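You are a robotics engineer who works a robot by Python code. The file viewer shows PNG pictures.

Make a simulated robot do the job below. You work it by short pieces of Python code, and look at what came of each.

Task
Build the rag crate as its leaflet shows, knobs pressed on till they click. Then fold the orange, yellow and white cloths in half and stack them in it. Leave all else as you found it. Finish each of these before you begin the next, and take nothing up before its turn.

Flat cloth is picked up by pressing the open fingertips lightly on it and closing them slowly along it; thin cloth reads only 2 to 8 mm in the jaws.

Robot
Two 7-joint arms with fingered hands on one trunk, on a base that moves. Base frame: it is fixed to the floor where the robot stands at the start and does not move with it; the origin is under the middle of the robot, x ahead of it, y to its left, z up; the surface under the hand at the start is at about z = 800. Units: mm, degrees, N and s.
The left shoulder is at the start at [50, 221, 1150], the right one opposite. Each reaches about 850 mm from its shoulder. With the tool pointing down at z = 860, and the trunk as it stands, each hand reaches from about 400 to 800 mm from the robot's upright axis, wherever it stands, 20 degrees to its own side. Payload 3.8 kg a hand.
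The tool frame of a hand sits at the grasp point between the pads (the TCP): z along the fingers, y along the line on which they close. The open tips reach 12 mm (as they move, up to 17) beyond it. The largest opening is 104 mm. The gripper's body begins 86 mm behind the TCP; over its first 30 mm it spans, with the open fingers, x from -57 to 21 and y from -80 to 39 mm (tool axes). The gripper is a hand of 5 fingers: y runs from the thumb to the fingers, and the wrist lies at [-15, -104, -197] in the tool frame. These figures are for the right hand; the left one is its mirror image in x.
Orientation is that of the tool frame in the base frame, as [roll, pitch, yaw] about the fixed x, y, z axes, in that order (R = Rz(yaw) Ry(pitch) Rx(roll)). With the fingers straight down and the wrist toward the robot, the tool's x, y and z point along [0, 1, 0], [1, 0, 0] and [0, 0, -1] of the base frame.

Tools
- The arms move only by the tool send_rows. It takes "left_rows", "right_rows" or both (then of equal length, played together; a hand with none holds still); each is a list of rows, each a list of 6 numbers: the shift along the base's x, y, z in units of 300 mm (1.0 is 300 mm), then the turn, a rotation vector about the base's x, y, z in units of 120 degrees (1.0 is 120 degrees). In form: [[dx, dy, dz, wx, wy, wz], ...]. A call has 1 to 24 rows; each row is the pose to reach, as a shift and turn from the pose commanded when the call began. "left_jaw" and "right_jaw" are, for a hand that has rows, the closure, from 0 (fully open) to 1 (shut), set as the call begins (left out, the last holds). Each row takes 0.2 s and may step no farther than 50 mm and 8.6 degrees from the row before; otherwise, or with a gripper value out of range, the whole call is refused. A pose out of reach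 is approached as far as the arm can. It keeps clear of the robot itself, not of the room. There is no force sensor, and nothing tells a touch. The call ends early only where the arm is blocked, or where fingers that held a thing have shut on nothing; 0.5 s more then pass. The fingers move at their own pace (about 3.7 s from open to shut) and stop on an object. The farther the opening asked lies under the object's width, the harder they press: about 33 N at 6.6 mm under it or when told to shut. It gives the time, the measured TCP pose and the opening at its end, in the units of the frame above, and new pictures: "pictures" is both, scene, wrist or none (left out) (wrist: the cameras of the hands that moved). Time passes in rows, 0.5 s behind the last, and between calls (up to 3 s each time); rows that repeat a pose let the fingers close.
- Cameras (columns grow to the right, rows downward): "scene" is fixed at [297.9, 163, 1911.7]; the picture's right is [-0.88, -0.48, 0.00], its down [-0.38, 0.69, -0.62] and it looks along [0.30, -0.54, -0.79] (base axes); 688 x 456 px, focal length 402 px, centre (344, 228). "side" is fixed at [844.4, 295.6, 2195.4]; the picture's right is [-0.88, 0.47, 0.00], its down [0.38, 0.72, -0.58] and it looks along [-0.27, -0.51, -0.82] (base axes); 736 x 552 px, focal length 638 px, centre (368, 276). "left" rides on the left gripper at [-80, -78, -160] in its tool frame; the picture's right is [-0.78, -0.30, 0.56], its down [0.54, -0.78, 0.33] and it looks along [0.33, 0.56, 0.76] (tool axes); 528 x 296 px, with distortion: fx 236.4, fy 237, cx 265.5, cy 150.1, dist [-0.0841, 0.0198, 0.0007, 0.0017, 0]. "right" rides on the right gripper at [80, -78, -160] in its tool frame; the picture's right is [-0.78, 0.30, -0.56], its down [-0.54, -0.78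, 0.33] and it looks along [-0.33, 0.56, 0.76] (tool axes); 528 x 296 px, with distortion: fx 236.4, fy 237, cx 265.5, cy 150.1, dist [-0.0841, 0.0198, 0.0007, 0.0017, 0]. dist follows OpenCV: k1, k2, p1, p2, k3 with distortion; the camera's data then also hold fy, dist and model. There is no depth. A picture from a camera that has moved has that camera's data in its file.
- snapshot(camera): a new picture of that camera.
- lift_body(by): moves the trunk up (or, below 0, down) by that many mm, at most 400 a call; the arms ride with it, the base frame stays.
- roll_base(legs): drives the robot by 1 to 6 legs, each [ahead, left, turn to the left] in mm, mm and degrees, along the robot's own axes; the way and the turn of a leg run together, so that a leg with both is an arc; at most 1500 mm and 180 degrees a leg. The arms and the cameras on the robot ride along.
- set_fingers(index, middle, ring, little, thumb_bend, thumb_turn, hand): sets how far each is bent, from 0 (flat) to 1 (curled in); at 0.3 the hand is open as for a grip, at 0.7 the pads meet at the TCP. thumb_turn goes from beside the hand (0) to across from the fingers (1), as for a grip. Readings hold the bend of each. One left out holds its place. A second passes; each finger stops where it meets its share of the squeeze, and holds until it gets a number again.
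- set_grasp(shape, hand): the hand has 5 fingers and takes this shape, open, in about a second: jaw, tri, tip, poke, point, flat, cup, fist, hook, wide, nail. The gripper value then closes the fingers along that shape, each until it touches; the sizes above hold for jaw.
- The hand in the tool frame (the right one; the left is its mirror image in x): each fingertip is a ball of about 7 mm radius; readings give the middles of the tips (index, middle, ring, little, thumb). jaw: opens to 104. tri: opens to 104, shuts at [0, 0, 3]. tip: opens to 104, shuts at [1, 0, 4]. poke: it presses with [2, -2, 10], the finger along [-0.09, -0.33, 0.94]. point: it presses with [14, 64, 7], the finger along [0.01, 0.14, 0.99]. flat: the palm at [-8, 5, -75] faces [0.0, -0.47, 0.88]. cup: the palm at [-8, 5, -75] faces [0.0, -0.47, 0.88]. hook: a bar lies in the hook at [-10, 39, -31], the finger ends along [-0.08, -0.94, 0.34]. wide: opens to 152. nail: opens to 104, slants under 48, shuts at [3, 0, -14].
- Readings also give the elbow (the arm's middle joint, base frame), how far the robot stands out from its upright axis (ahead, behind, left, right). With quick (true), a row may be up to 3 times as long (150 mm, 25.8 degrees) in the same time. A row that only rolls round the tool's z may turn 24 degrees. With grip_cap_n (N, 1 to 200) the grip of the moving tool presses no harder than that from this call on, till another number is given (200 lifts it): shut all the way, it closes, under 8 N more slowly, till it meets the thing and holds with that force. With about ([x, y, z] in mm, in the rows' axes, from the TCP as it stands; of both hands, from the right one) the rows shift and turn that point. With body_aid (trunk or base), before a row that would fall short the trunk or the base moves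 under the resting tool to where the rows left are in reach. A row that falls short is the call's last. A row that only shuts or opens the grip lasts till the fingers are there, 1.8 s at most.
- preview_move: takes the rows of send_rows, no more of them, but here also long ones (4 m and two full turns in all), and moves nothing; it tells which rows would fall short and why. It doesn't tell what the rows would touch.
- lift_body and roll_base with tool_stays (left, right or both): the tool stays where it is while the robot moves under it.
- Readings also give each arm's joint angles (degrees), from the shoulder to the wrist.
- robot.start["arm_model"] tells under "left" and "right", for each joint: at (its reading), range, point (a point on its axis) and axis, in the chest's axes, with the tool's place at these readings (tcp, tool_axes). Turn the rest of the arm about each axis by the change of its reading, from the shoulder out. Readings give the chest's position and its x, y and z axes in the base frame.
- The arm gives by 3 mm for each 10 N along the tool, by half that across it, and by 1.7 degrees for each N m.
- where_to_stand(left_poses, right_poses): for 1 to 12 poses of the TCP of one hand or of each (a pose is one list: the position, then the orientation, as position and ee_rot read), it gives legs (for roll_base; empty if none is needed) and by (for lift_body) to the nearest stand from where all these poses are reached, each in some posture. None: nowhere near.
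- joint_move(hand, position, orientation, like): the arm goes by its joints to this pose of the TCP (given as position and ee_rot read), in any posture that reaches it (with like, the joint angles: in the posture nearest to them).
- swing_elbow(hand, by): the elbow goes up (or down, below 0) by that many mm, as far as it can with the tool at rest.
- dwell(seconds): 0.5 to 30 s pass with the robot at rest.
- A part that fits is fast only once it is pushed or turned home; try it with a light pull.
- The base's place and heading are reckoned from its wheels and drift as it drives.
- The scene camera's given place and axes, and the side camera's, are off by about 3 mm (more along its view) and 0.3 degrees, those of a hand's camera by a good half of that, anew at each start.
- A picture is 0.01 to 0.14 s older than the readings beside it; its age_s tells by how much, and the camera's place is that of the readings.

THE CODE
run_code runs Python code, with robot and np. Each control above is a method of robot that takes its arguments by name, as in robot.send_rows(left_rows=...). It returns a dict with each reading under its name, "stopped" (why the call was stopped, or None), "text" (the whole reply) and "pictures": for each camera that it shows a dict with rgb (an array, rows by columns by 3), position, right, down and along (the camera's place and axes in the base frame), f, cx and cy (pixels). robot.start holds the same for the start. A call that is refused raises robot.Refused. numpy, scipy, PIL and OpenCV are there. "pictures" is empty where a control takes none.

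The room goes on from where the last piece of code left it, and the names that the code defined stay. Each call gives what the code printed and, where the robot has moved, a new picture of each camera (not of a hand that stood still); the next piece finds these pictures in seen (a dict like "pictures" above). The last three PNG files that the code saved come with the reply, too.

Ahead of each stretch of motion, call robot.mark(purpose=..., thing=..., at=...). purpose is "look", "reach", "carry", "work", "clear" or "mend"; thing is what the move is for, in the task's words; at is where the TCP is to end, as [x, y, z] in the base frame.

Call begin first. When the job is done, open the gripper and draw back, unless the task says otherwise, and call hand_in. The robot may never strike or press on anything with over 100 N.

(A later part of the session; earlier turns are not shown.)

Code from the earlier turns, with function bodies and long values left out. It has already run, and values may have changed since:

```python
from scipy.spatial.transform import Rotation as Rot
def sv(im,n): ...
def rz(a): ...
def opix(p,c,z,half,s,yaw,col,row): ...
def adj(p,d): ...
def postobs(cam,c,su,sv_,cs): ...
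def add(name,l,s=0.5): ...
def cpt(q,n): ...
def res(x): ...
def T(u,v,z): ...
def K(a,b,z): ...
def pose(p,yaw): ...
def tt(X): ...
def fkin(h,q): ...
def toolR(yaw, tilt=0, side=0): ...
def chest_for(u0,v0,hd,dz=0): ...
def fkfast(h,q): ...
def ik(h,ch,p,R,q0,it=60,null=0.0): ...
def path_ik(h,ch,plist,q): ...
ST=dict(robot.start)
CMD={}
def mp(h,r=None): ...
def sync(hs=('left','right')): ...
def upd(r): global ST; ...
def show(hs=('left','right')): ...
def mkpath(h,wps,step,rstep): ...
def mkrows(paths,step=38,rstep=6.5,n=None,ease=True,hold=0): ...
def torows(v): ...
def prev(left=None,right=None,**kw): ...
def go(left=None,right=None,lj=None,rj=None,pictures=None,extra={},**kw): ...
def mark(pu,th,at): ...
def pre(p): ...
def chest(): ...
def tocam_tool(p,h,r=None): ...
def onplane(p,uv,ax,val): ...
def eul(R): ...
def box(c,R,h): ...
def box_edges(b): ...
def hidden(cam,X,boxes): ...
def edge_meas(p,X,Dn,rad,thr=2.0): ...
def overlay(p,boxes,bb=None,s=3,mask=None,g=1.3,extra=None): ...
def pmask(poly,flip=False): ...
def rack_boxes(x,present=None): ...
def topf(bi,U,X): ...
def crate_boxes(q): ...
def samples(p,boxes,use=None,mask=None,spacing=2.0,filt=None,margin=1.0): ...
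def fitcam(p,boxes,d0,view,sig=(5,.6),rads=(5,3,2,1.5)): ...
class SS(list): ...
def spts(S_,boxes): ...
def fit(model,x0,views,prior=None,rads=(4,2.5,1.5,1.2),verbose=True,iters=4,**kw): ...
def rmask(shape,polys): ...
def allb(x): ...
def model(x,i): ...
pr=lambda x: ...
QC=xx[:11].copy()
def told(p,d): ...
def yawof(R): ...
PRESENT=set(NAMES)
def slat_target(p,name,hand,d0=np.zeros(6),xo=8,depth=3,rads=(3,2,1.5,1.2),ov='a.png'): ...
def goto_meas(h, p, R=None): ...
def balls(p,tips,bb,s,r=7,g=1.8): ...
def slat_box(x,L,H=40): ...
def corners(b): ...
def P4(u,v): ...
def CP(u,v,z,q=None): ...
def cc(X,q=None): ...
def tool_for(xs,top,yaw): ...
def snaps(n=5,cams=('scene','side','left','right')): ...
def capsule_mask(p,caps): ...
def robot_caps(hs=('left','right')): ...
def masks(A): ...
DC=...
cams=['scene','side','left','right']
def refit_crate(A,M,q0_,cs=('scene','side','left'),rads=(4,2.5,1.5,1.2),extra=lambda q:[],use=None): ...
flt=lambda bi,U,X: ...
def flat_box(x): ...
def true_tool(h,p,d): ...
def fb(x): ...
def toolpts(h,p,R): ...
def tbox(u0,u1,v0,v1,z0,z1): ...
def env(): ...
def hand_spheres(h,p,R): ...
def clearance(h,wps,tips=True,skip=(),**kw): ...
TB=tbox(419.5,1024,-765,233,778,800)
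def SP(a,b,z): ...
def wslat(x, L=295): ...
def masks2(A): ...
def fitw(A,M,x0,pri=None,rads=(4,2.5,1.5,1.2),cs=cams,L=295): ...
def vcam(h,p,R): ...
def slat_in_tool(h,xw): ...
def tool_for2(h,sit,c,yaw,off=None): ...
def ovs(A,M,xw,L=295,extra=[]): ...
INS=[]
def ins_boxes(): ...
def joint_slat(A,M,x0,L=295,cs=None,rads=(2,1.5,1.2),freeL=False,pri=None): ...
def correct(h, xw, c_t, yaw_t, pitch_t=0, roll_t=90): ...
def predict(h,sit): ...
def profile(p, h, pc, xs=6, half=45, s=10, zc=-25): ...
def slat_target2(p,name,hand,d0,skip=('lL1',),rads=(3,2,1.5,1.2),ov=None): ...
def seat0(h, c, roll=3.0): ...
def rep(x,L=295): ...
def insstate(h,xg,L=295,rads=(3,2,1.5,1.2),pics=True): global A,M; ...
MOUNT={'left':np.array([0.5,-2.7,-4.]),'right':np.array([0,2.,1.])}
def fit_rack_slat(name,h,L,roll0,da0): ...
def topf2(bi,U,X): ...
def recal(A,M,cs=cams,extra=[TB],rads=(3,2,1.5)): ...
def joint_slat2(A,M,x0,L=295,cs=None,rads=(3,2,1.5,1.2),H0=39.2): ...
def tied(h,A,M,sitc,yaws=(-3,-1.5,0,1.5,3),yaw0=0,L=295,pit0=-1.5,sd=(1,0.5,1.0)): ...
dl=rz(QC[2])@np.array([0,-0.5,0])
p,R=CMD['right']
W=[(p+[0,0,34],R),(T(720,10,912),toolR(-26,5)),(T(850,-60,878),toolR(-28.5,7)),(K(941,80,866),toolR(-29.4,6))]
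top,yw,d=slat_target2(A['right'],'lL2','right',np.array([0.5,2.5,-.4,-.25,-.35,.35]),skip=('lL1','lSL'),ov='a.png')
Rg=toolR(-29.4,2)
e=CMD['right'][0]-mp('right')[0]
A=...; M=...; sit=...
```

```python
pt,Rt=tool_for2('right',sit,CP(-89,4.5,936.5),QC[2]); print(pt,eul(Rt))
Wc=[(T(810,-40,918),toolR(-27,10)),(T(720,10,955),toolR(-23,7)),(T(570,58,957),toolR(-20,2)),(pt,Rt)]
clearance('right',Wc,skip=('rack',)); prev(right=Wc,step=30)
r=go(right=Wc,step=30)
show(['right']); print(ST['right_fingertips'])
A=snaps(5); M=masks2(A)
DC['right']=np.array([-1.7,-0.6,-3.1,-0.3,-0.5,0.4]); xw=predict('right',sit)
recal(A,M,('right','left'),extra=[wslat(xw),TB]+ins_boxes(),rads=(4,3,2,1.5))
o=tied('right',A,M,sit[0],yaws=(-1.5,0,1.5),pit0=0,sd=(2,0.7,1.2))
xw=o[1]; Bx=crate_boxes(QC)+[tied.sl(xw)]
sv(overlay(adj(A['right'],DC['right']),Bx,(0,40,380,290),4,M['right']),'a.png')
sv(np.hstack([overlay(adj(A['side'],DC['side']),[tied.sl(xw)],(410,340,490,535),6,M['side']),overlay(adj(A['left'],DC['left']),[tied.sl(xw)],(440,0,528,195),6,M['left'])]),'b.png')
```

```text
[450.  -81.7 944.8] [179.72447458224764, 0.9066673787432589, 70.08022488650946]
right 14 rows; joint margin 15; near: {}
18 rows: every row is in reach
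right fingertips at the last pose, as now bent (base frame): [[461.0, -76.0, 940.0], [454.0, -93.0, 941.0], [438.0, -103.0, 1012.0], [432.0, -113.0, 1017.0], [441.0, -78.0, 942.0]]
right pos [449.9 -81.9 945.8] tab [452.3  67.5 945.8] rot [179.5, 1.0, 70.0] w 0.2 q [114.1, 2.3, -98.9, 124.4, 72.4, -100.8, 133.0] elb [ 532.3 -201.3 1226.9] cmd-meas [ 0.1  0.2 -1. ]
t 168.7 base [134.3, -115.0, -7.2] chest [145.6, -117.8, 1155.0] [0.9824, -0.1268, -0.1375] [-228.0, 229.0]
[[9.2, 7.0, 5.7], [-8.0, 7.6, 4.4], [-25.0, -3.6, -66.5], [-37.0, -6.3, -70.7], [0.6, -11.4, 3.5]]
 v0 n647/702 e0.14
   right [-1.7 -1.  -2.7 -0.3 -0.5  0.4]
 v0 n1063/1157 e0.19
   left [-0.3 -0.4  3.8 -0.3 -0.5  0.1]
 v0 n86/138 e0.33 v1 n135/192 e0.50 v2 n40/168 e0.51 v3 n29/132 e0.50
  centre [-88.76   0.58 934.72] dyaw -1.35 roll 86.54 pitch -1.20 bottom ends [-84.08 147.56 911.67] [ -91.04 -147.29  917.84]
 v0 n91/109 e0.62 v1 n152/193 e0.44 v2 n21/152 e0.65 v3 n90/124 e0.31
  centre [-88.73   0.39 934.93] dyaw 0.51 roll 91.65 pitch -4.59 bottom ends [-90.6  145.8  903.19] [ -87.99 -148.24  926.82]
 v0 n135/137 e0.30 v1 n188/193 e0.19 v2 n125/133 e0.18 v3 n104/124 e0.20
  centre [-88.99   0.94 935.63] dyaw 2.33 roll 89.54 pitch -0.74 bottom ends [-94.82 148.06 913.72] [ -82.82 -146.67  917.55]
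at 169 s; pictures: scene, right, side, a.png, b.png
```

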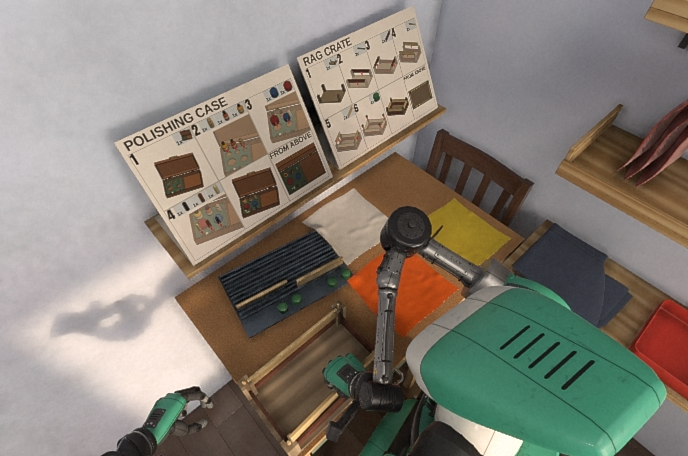

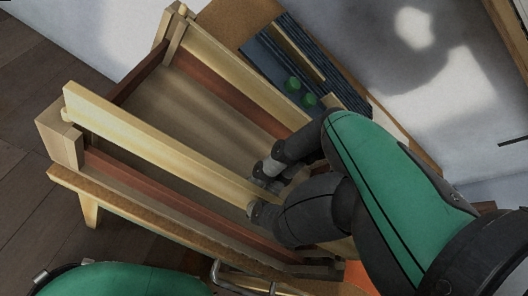

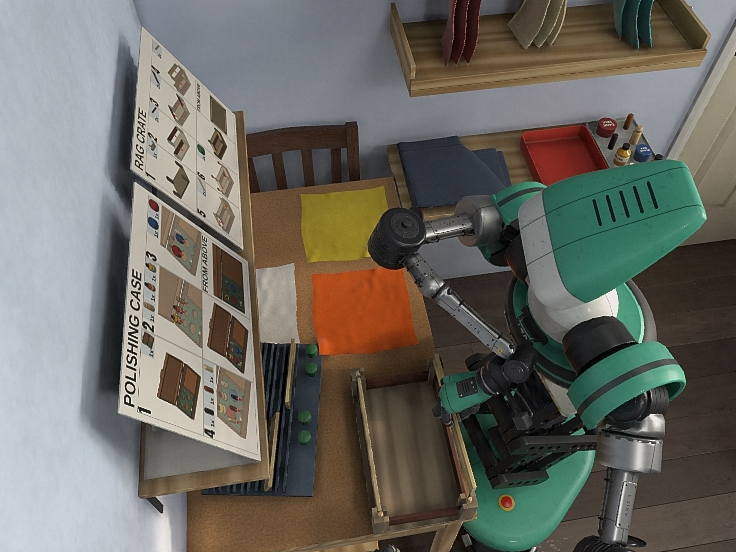

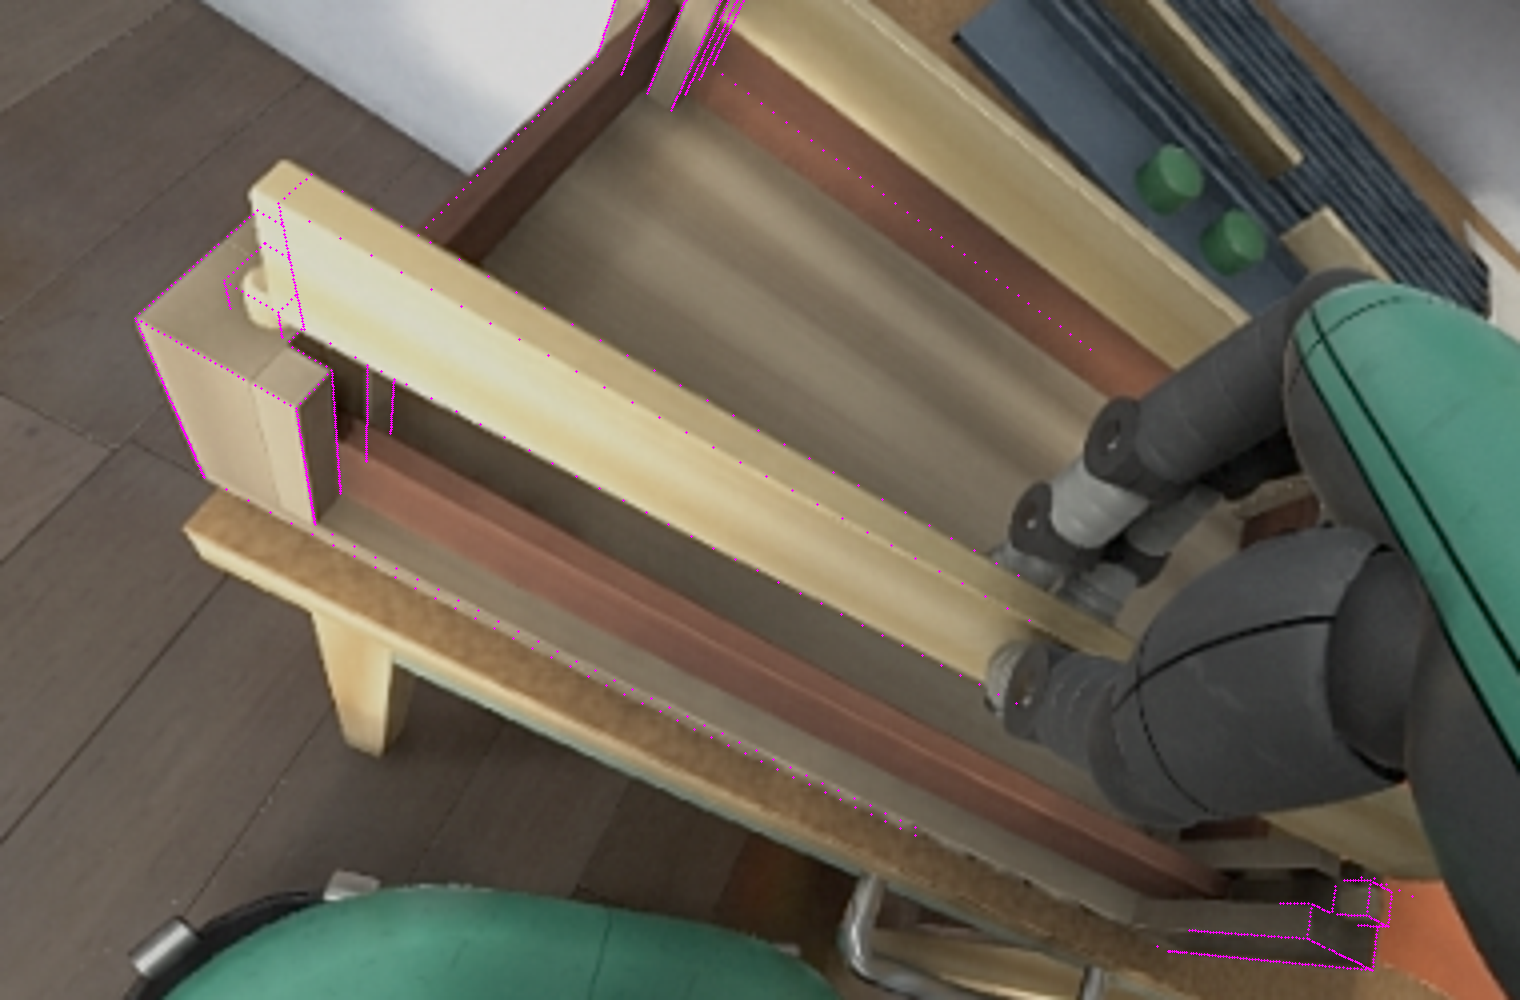

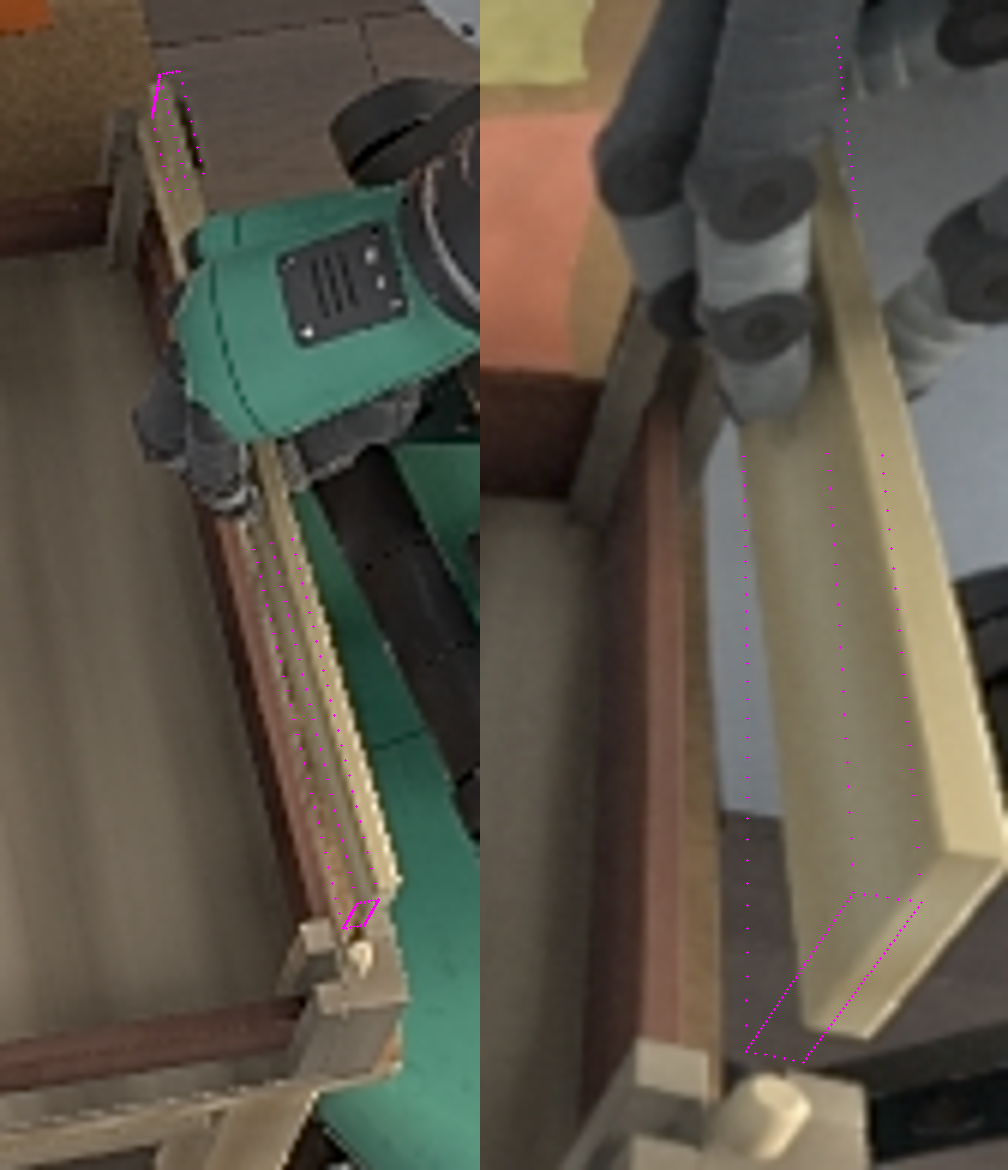

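```python
import io,contextlib,re
def best(h,sitc,yaws=(-3,-1.5,0,1.5,3),pits=(-1.5,),yaw0=0,L=295,sd=(1.5,0.6,1.0),pics=None):
    global A,M
    res=[]
    for pit in pits:
        for dy in yaws:
            s=io.StringIO()
            with contextlib.redirect_stdout(s): o=tied(h,A,M,sitc,yaws=(dy,),yaw0=yaw0,L=L,pit0=pit,sd=sd)
            m=re.findall(r'n(\d+)/(\d+) e([\d.]+)',s.getvalue()); sc=sum(int(a)/int(b)*max(0,1-float(e)) for a,b,e in m)
            res.append((sc,o[0],s.getvalue()))
    res.sort(key=lambda r:-r[0]); print('scores',[round(r[0],2) for r in res]); print(res[0][2],end=''); return res[0][1]
xw=best('right',sit[0],yaws=(1.5,2.3,3),pits=(-0.7,),sd=(2,0.7,1.2)); sit=slat_in_tool('right',xw); print(sit[0])
pc,Rc=correct('right',xw,CP(-90,0.3,921.5),QC[2],-1.3)
go(right=[(pc+[0,0,10],Rc),(pc,Rc)],step=5,rstep=1,rj=1.0,extra=dict(grip_cap_n=7))
show(['right']); print(ST['right_fingertips'])
A=snaps(5); M=masks2(A); recal(A,M,('right',),extra=[wslat(predict('right',sit)),TB]+ins_boxes())
xw=best('right',sit[0])
def pics_near():
    Bx=crate_boxes(QC)+[tied.sl(xw)]
    sv(overlay(adj(A['right'],DC['right']),Bx,(0,40,380,290),4,M['right']),'a.png')
    sv(np.hstack([overlay(adj(A['side'],DC['side']),[tied.sl(xw)],(410,340,490,535),6,M['side']),overlay(adj(A['left'],DC['left']),[tied.sl(xw)],(440,0,528,195),6,M['left'])]),'b.png')
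pics_near()
```

```text
scores [2.93, 2.93, 2.93]
 v0 n135/137 e0.30 v1 n188/193 e0.19 v2 n125/133 e0.18 v3 n104/124 e0.19
  centre [-88.99   0.94 935.63] dyaw 2.33 roll 89.53 pitch -0.75 bottom ends [-94.82 148.05 913.7 ] [ -82.81 -146.68  917.56]
[ 0.4 -4.2  8.3]
right pos [449.1 -82.5 931.2] tab [451.7  66.6 931.2] rot [-180.0, 1.4, 67.9] w 1.6 q [112.5, 1.1, -100.5, 123.2, 72.0, -101.1, 135.3] elb [ 533.1 -194.5 1218. ] cmd-meas [-0.3  0.4 -0.6]
t 170.1 base [134.3, -115.0, -7.2] chest [146.1, -118.2, 1155.0] [0.9823, -0.1268, -0.1381] [-228.0, 229.0]
[[8.3, 6.2, 4.4], [-9.2, 8.2, 4.4], [-25.0, -3.6, -66.5], [-37.0, -6.3, -70.7], [0.6, -11.4, 3.5]]
 v0 n588/632 e0.12
   right [-1.9 -1.1 -2.6 -0.3 -0.5  0.4]
scores [3.14, 3.14, 2.96, 1.51, 1.47]
 v0 n137/137 e0.20 v1 n192/192 e0.19 v2 n144/152 e0.20 v3 n109/127 e0.10
  centre [-90.02  -0.3  921.38] dyaw -0.52 roll 90.21 pitch -0.06 bottom ends [-88.77 147.17 901.23] [ -91.42 -147.82  901.54]
at 170 s; pictures: scene, right, side, a.png, b.png
```

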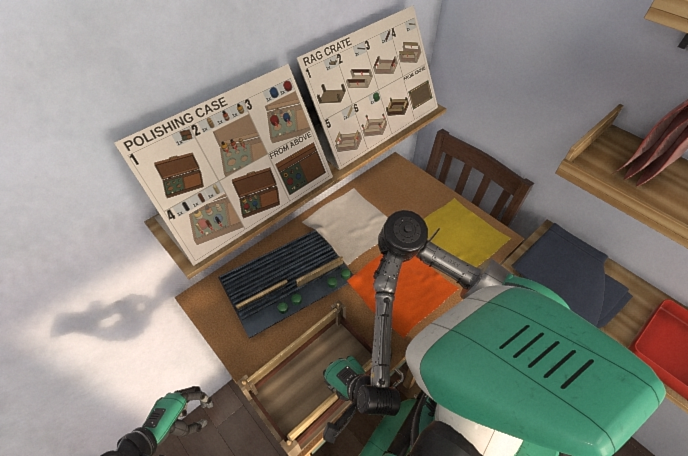

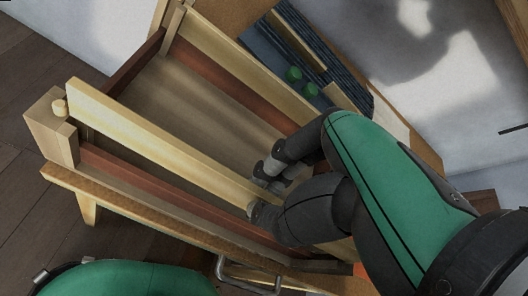

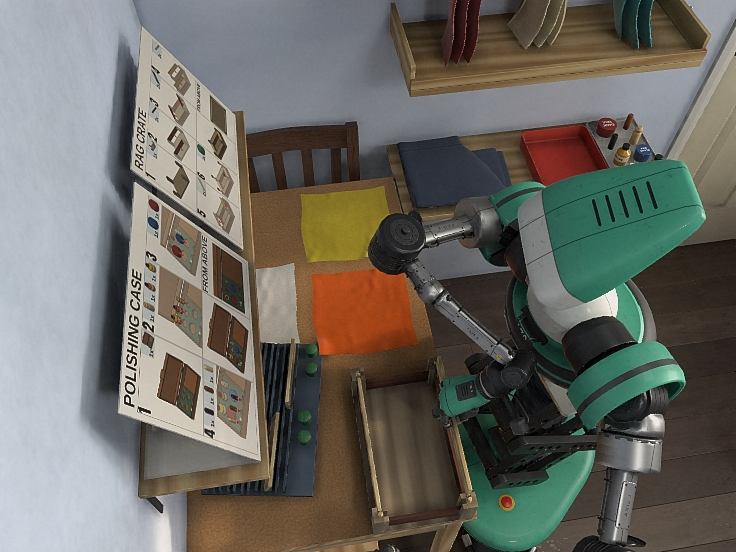

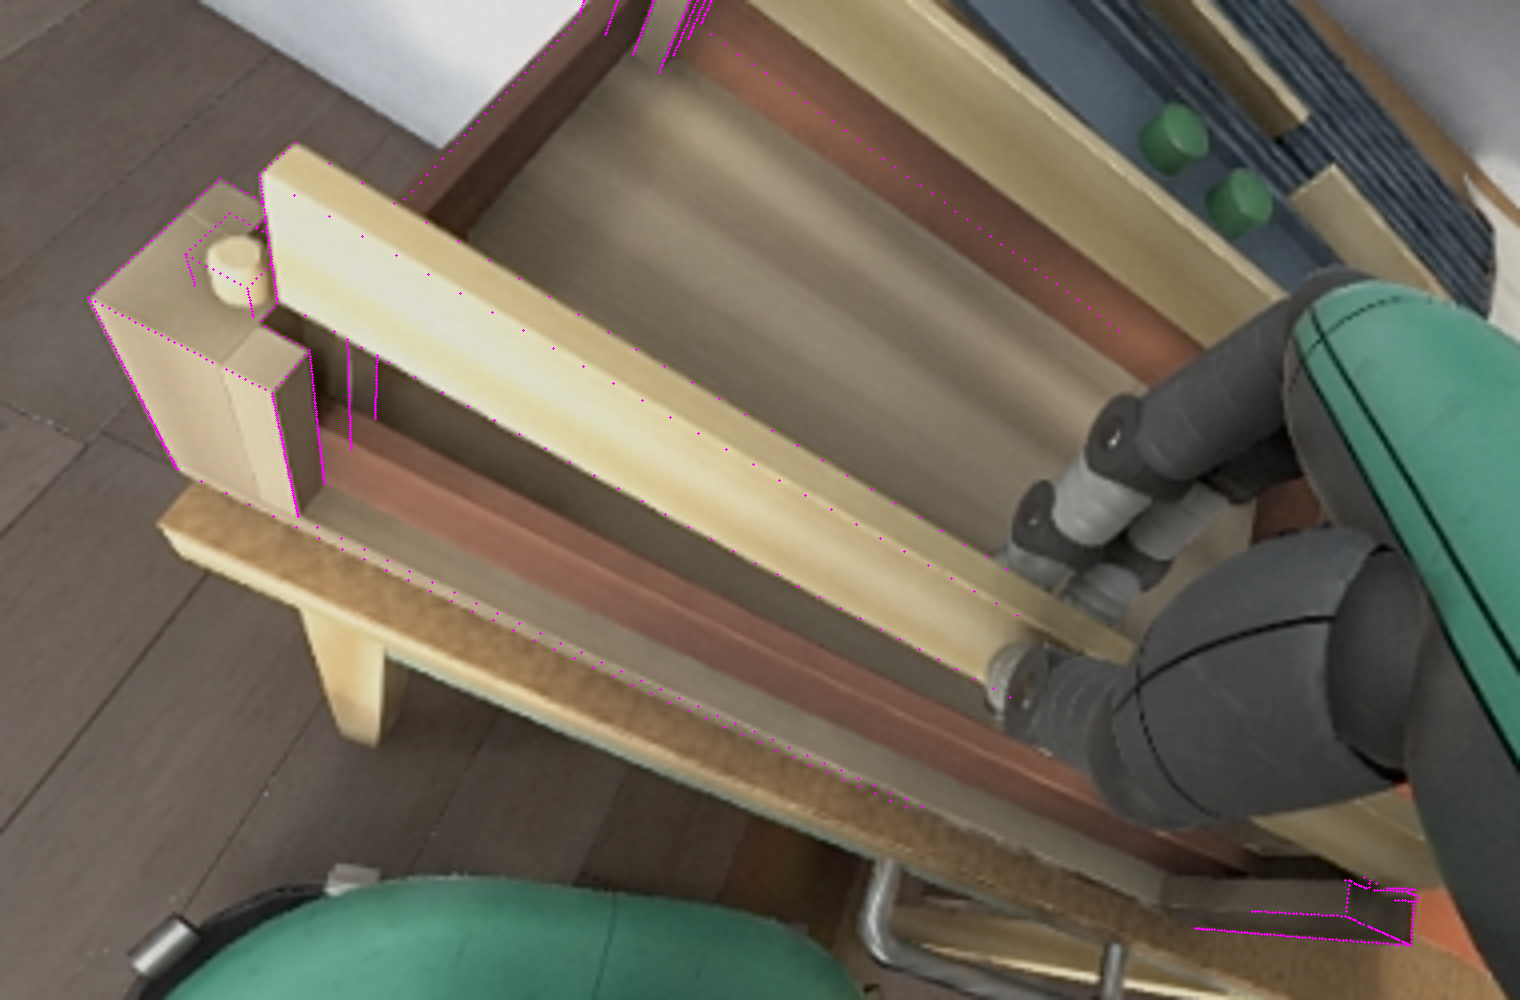

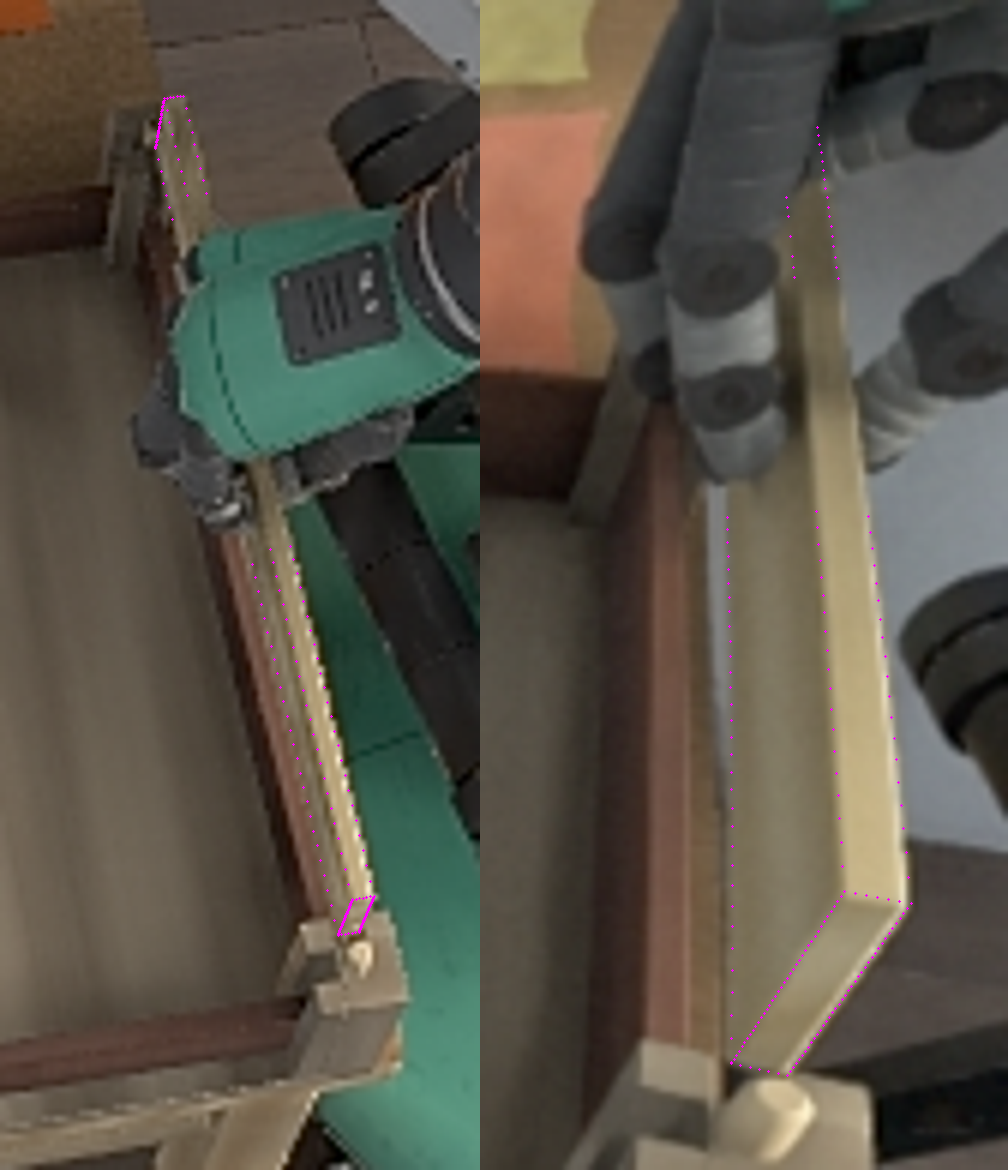

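```python
sit=slat_in_tool('right',xw)
pc,Rc=correct('right',xw,CP(-90,0.3,919.5),QC[2],-0.8)
pc2,Rc2=correct('right',xw,CP(-90,0.4,914.7),QC[2],-1.7)
go(right=[(pc,Rc),(pc2,Rc2)],n=4,ease=False)
show(['right']); print(ST['right_fingertips'])
A=snaps(5); M=masks2(A); recal(A,M,('right',),extra=[wslat(predict('right',sit)),TB]+ins_boxes())
xw=best('right',sit[0],yaws=(-1.5,0,1.5)); pics_near()
```

```text
right pos [449.6 -81.1 925. ] tab [451.7  68.1 925. ] rot [179.9, 3.1, 68.3] w 1.2 q [112.1, -0.3, -101.4, 121.7, 72.1, -101.4, 134.2] elb [ 531.7 -187.8 1216.1] cmd-meas [-0.5 -0.  -1.1]
t 171.2 base [134.3, -115.0, -7.2] chest [146.1, -118.2, 1155.0] [0.9823, -0.1268, -0.1381] [-228.0, 229.0]
[[8.3, 6.2, 4.4], [-9.2, 8.2, 4.4], [-25.0, -3.6, -66.5], [-37.0, -6.3, -70.7], [0.6, -11.4, 3.5]]
 v0 n574/601 e0.12
   right [-2.  -1.1 -2.6 -0.3 -0.5  0.4]
scores [2.84, 2.84, 2.83]
 v0 n128/133 e0.31 v1 n183/186 e0.19 v2 n129/141 e0.30 v3 n115/127 e0.18
  centre [-90.3    0.8  915.13] dyaw -0.15 roll 89.32 pitch -1.73 bottom ends [-89.69 147.63 890.69] [ -90.44 -147.24  899.59]
at 171 s; pictures: scene, right, side, a.png, b.png
```

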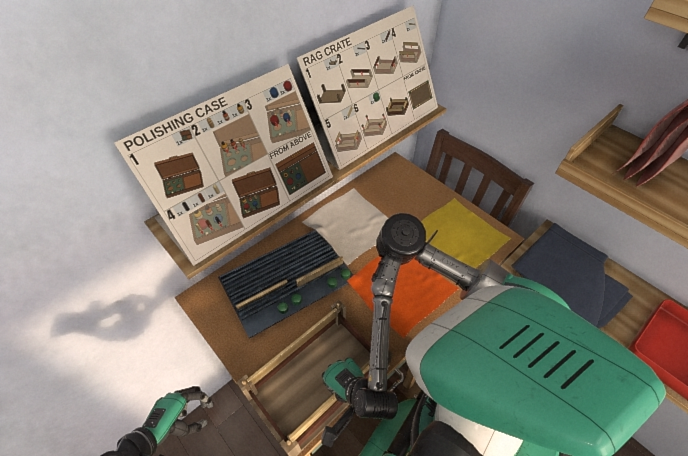

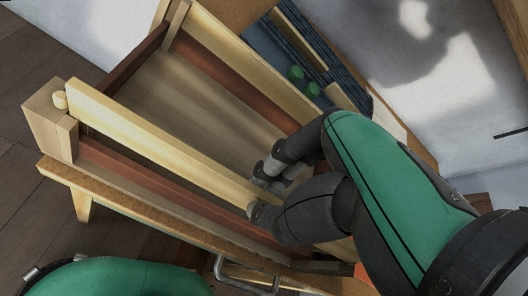

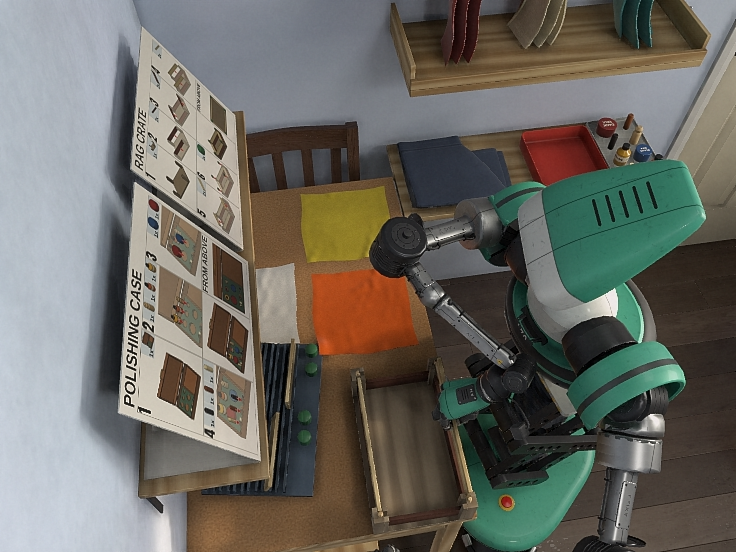

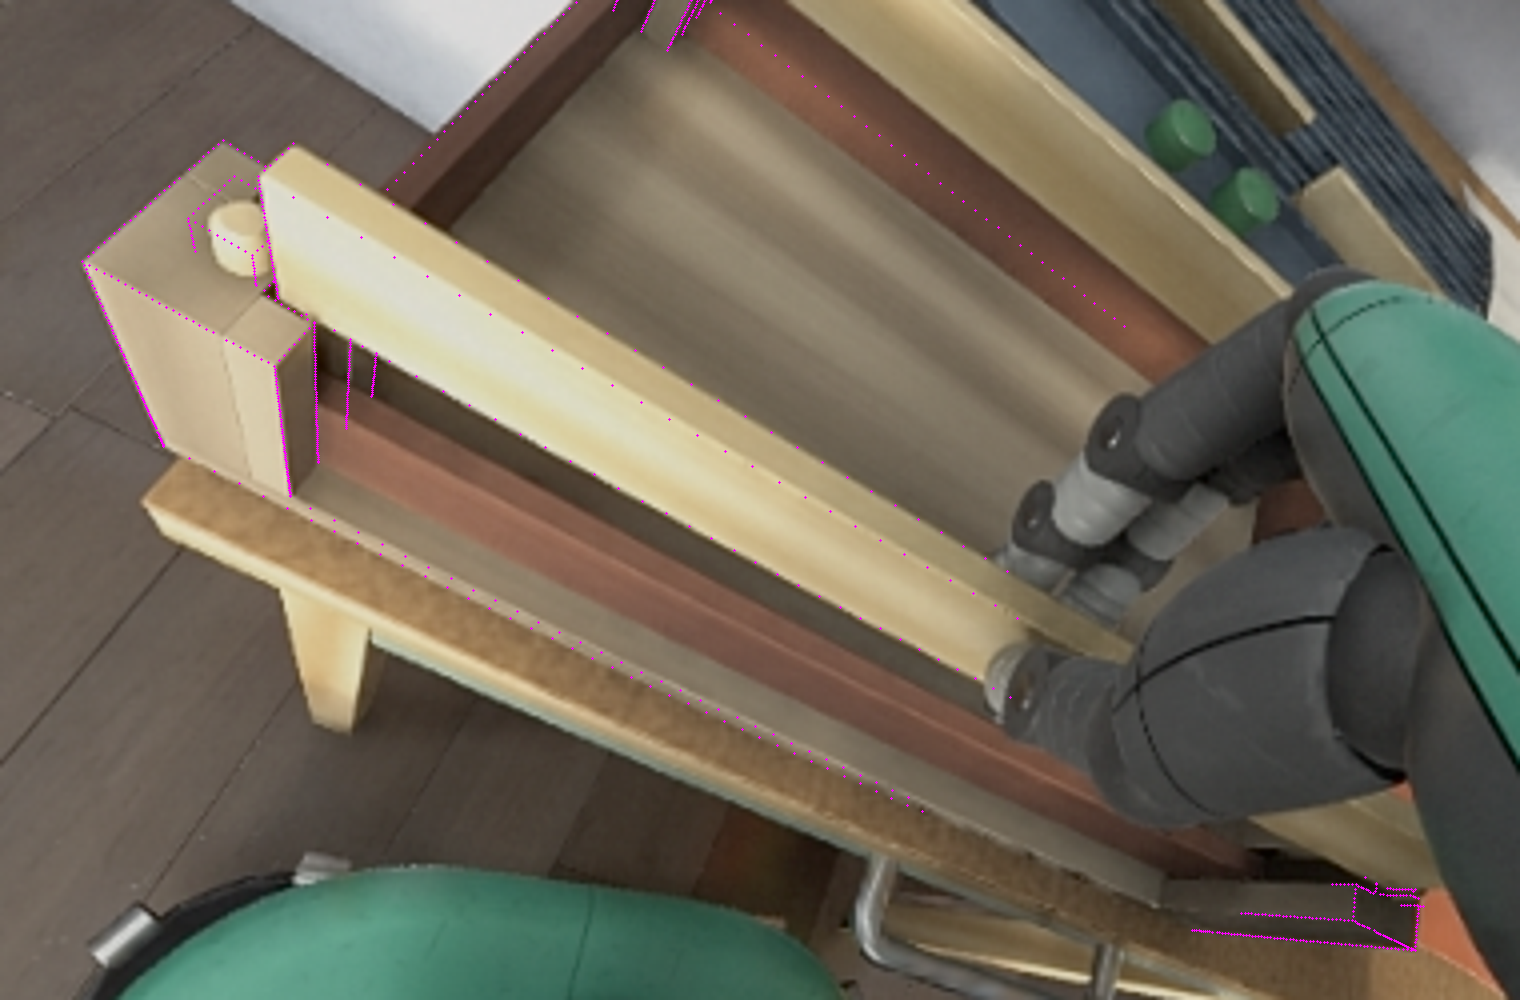

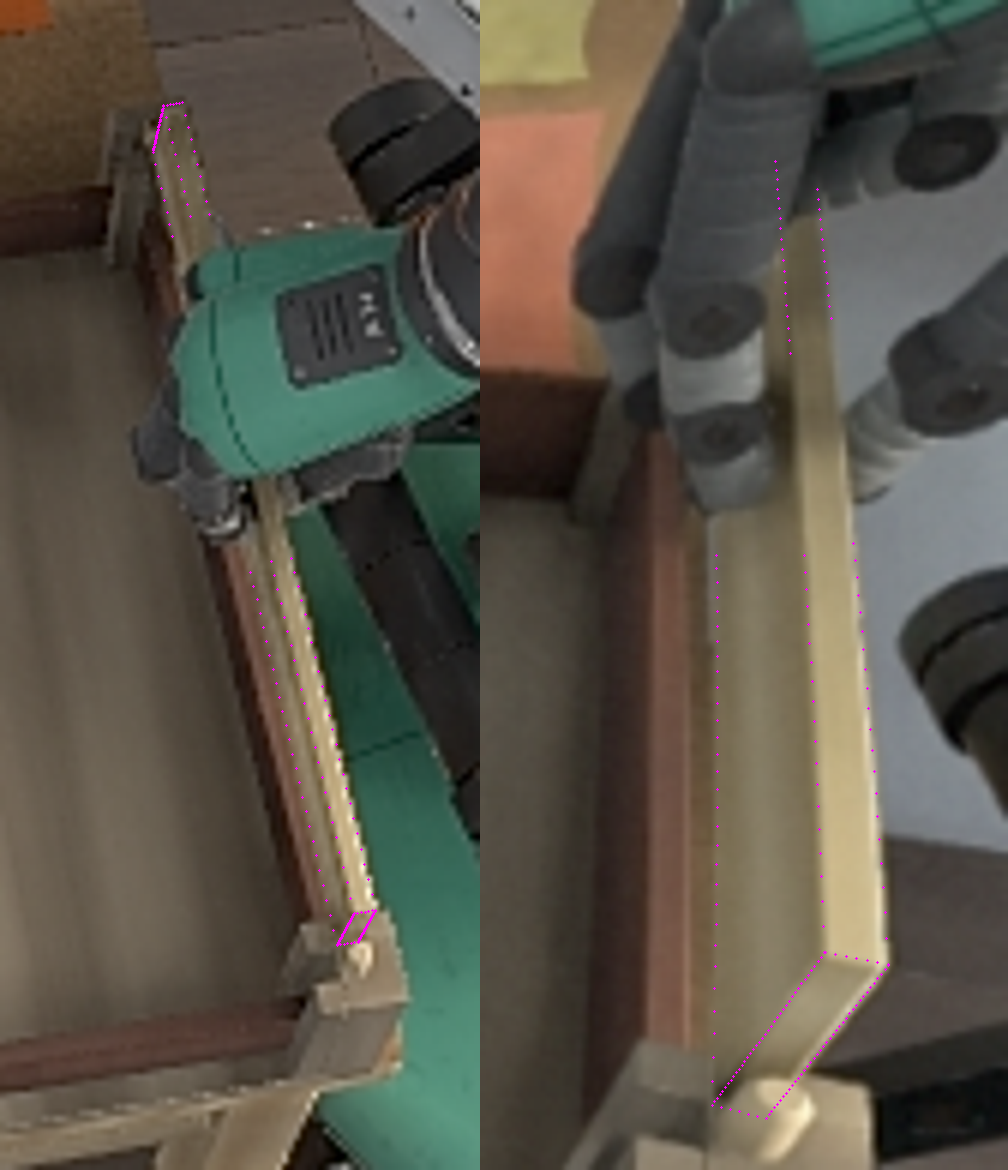

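```python
sit=slat_in_tool('right',xw)
pc2,Rc2=correct('right',xw,CP(-90.1,0.1,904.5),QC[2]-0.05,-0.2,89.8)
go(right=[(pc2,Rc2)],n=4,ease=False)
show(['right']); print(ST['right_fingertips'])
A=snaps(4); M=masks2(A); recal(A,M,('right',),extra=[wslat(predict('right',sit)),TB]+ins_boxes())
xw=best('right',sit[0],yaws=(-1.5,0,1.5),pits=(-0.3,)); pics_near()
if abs(xw[5])<1.2 and abs(xw[3]-QC[2])<0.6 and xw[2]<907:
    p,R=CMD['right']; c=cc(xw[:3]); dl=rz(QC[2])@np.array([(-90-c[0])*.5,-c[1]*.5,0])
    go(right=[(p+dl+[0,0,-(xw[2]-872+1.5)],R)],step=8)
    show(['right']); A=snaps(4); M=masks2(A); INS.append((-90,0,872,0,295))
    recal(A,M,('right','left'),extra=[TB]+ins_boxes())
    sv(overlay(adj(A['right'],DC['right']),crate_boxes(QC)+ins_boxes(),(0,0,400,296),4,M['right']),'a.png')
    sv(overlay(adj(A['left'],DC['left']),crate_boxes(QC)+ins_boxes(),(260,0,528,260),4,M['left']),'b.png')
```

```text
right pos [449.9 -82.4 913.9] tab [452.5  67.  913.9] rot [-179.7, 1.5, 68.2] w 1.2 q [111.0, 0.5, -102.9, 122.8, 69.8, -99.8, 135.8] elb [ 534.2 -191.1 1210.2] cmd-meas [-0.8  0.3 -0.6]
t 172.4 base [134.3, -115.0, -7.2] chest [146.1, -118.3, 1155.0] [0.9823, -0.1268, -0.138] [-228.0, 229.0]
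[[8.3, 6.2, 4.4], [-9.2, 8.2, 4.4], [-25.0, -3.6, -66.5], [-37.0, -6.3, -70.7], [0.6, -11.4, 3.5]]
 v0 n551/608 e0.13
   right [-2.1 -1.1 -2.6 -0.2 -0.5  0.4]
scores [3.09, 3.08, 3.08]
 v0 n137/137 e0.19 v1 n166/174 e0.20 v2 n128/136 e0.19 v3 n106/118 e0.16
  centre [-89.67  -0.09 904.02] dyaw -0.11 roll 89.81 pitch -0.05 bottom ends [-89.33 147.4  883.9 ] [ -89.88 -147.6   884.15]
right pos [449.6 -82.4 881.6] tab [452.2  66.9 881.6] rot [-179.8, 1.6, 68.2] w 1.2 q [108.8, -1.2, -107.6, 121.7, 66.2, -97.4, 138.0] elb [ 533.5 -182.8 1197. ] cmd-meas [-0.7  0.4 -1.9]
t 173.7 base [134.3, -115.0, -7.2] chest [145.7, -118.3, 1155.3] [0.9824, -0.1268, -0.1374] [-228.0, 229.0]
 v0 n526/567 e0.14
   right [-2.1 -1.3 -2.3 -0.2 -0.5  0.5]
 v0 n906/981 e0.16
   left [-0.3 -0.4  3.7 -0.3 -0.5  0.1]
at 174 s; pictures: scene, right, side, a.png, b.png
```

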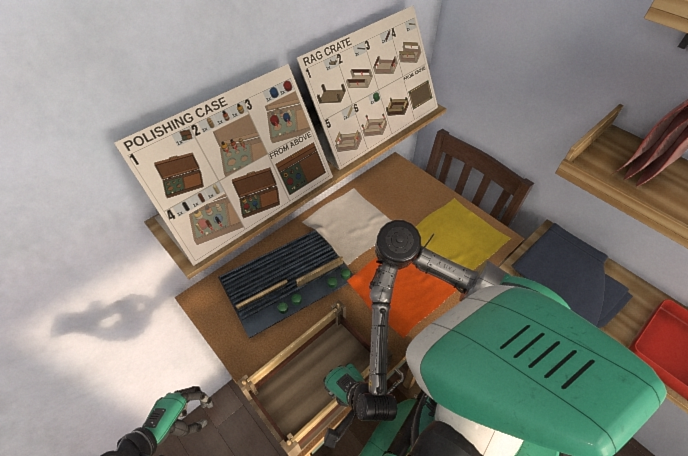

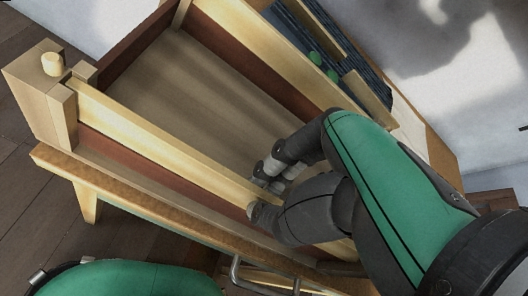

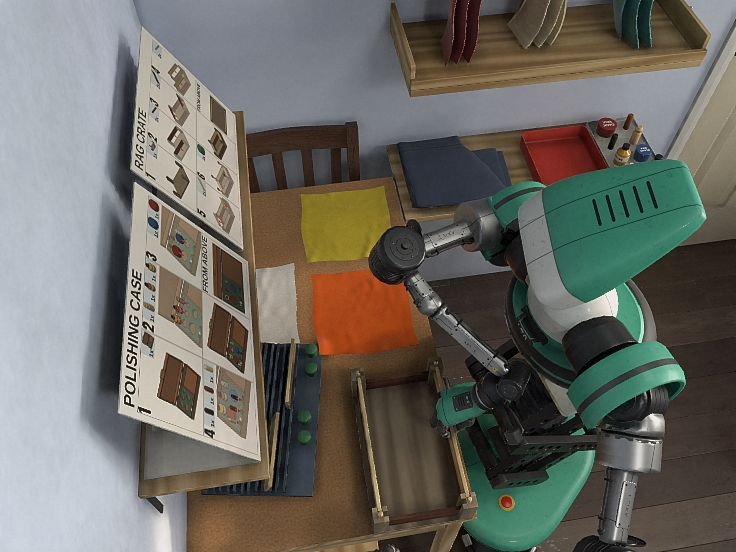

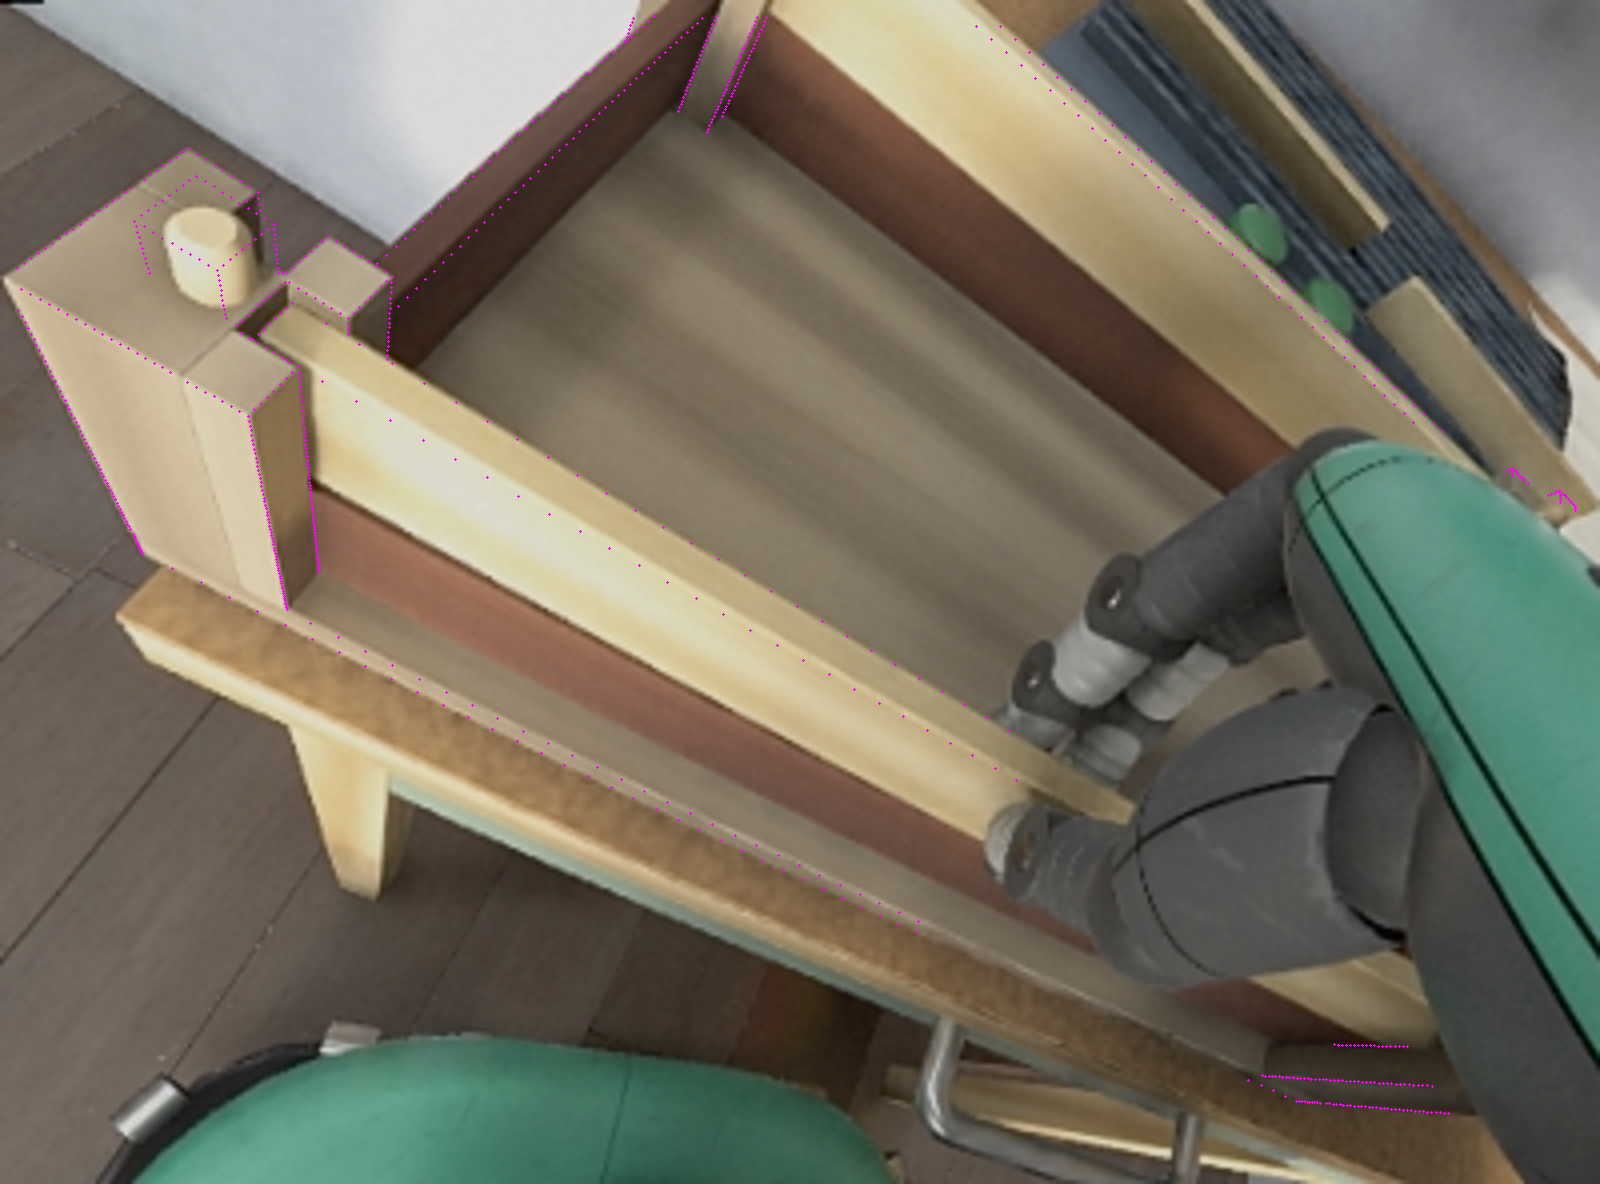

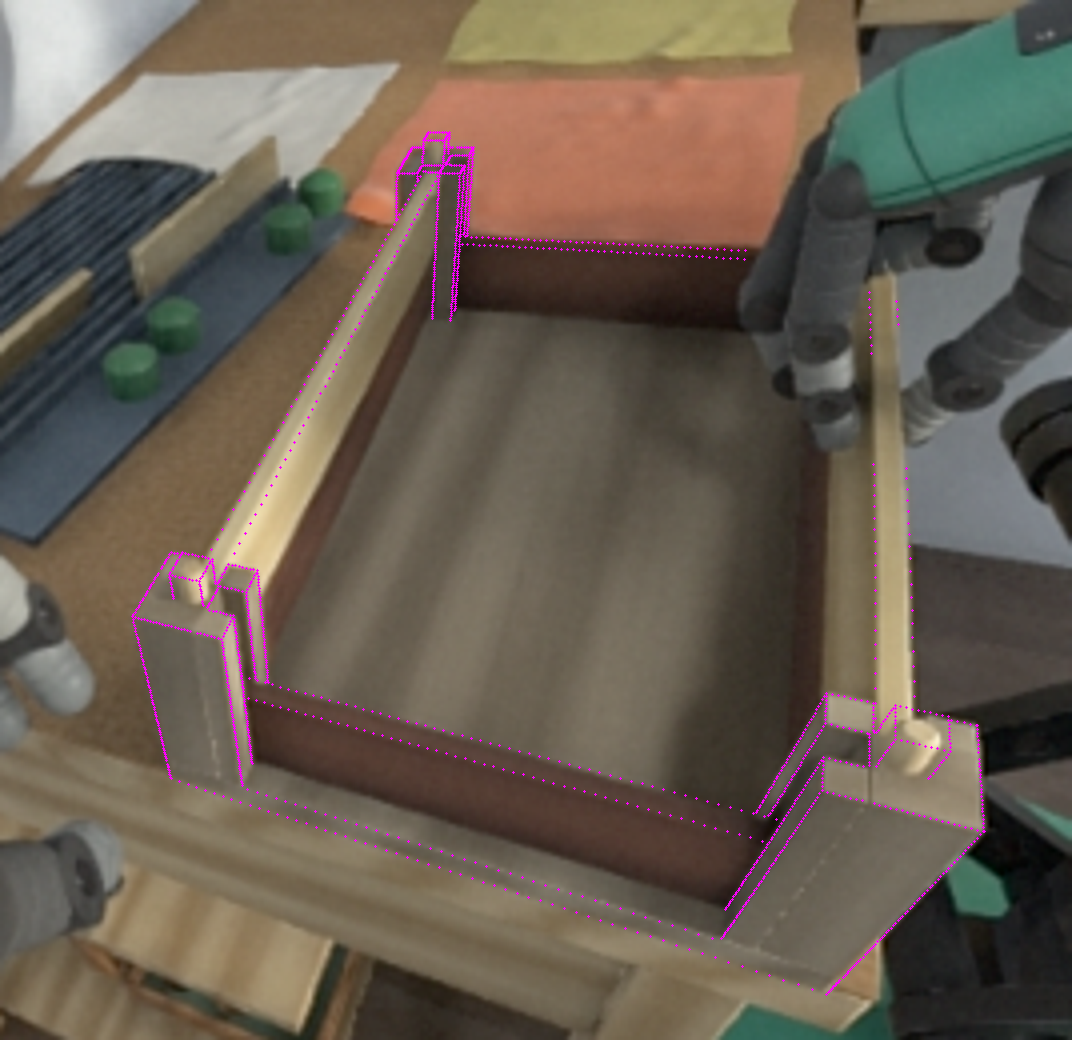

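```python
p,R=CMD['right']
mark('clear','light long slat',p+[0,0,34])
go(right=[(p+[0,0,1.5],R)],n=2,ease=False,rj=1-19/104)
print(ST['right_gripper_width'])
mark('reach','light short slat',K(795,-12,837))
W=[(p+[0,0,34],R),(T(545,25,932),toolR(-22,0)),(T(690,-70,930),toolR(-26,0)),(K(794,-12.5,866),toolR(-29.4,1))]
clearance('right',W,skip=('rack',))
go(right=W)
show(['right']); print(ST['right_fingertips'])
A=snaps(5); M=masks2(A)
top,yw,d=slat_target2(A['right'],'lSR','right',np.array([0.5,1.2,-1.2,-.3,-.2,.4]),skip=('lL1','lSL'),ov='a.png')
print(rz(29)@(top+mp('right')[1]@MOUNT['right']), rz(29)@mp('right')[0])
```

```text
16.8
right 14 rows; joint margin 17; near: {('tip', 'post1-1'): (23, 8)}
right pos [ 688.6 -396.4  866.7] tab [ 779.6 -153.3  866.7] rot [179.3, 0.1, 60.8] w 17.0 q [108.8, 45.1, -117.8, 101.2, 53.0, -64.6, 92.0] elb [ 514.8 -414.2 1179.1] cmd-meas [-0.2  0.5 -0.7]
t 179.1 base [134.3, -115.0, -7.2] chest [145.9, -118.1, 1155.0] [0.9823, -0.1268, -0.1378] [-228.0, 229.0]
[[8.6, 17.3, 3.4], [-9.0, 17.1, 3.7], [-25.6, -7.3, -55.2], [-35.7, -8.0, -62.5], [-0.2, -17.8, 3.4]]
 v0 n75/75 e0.07
d [-1.   1.6  2.2 -0.3 -0.2  0.5] sd [1.4 1.1 2.7 0.3 0.3 0.2] top [ 688.8 -395.2  845.3] K [794.  -11.7 845.3] yaw -29.45
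[796.1 -11.7 844.4] [794.4 -12.9 866.7]
at 179 s; pictures: scene, right, side, a.png
```

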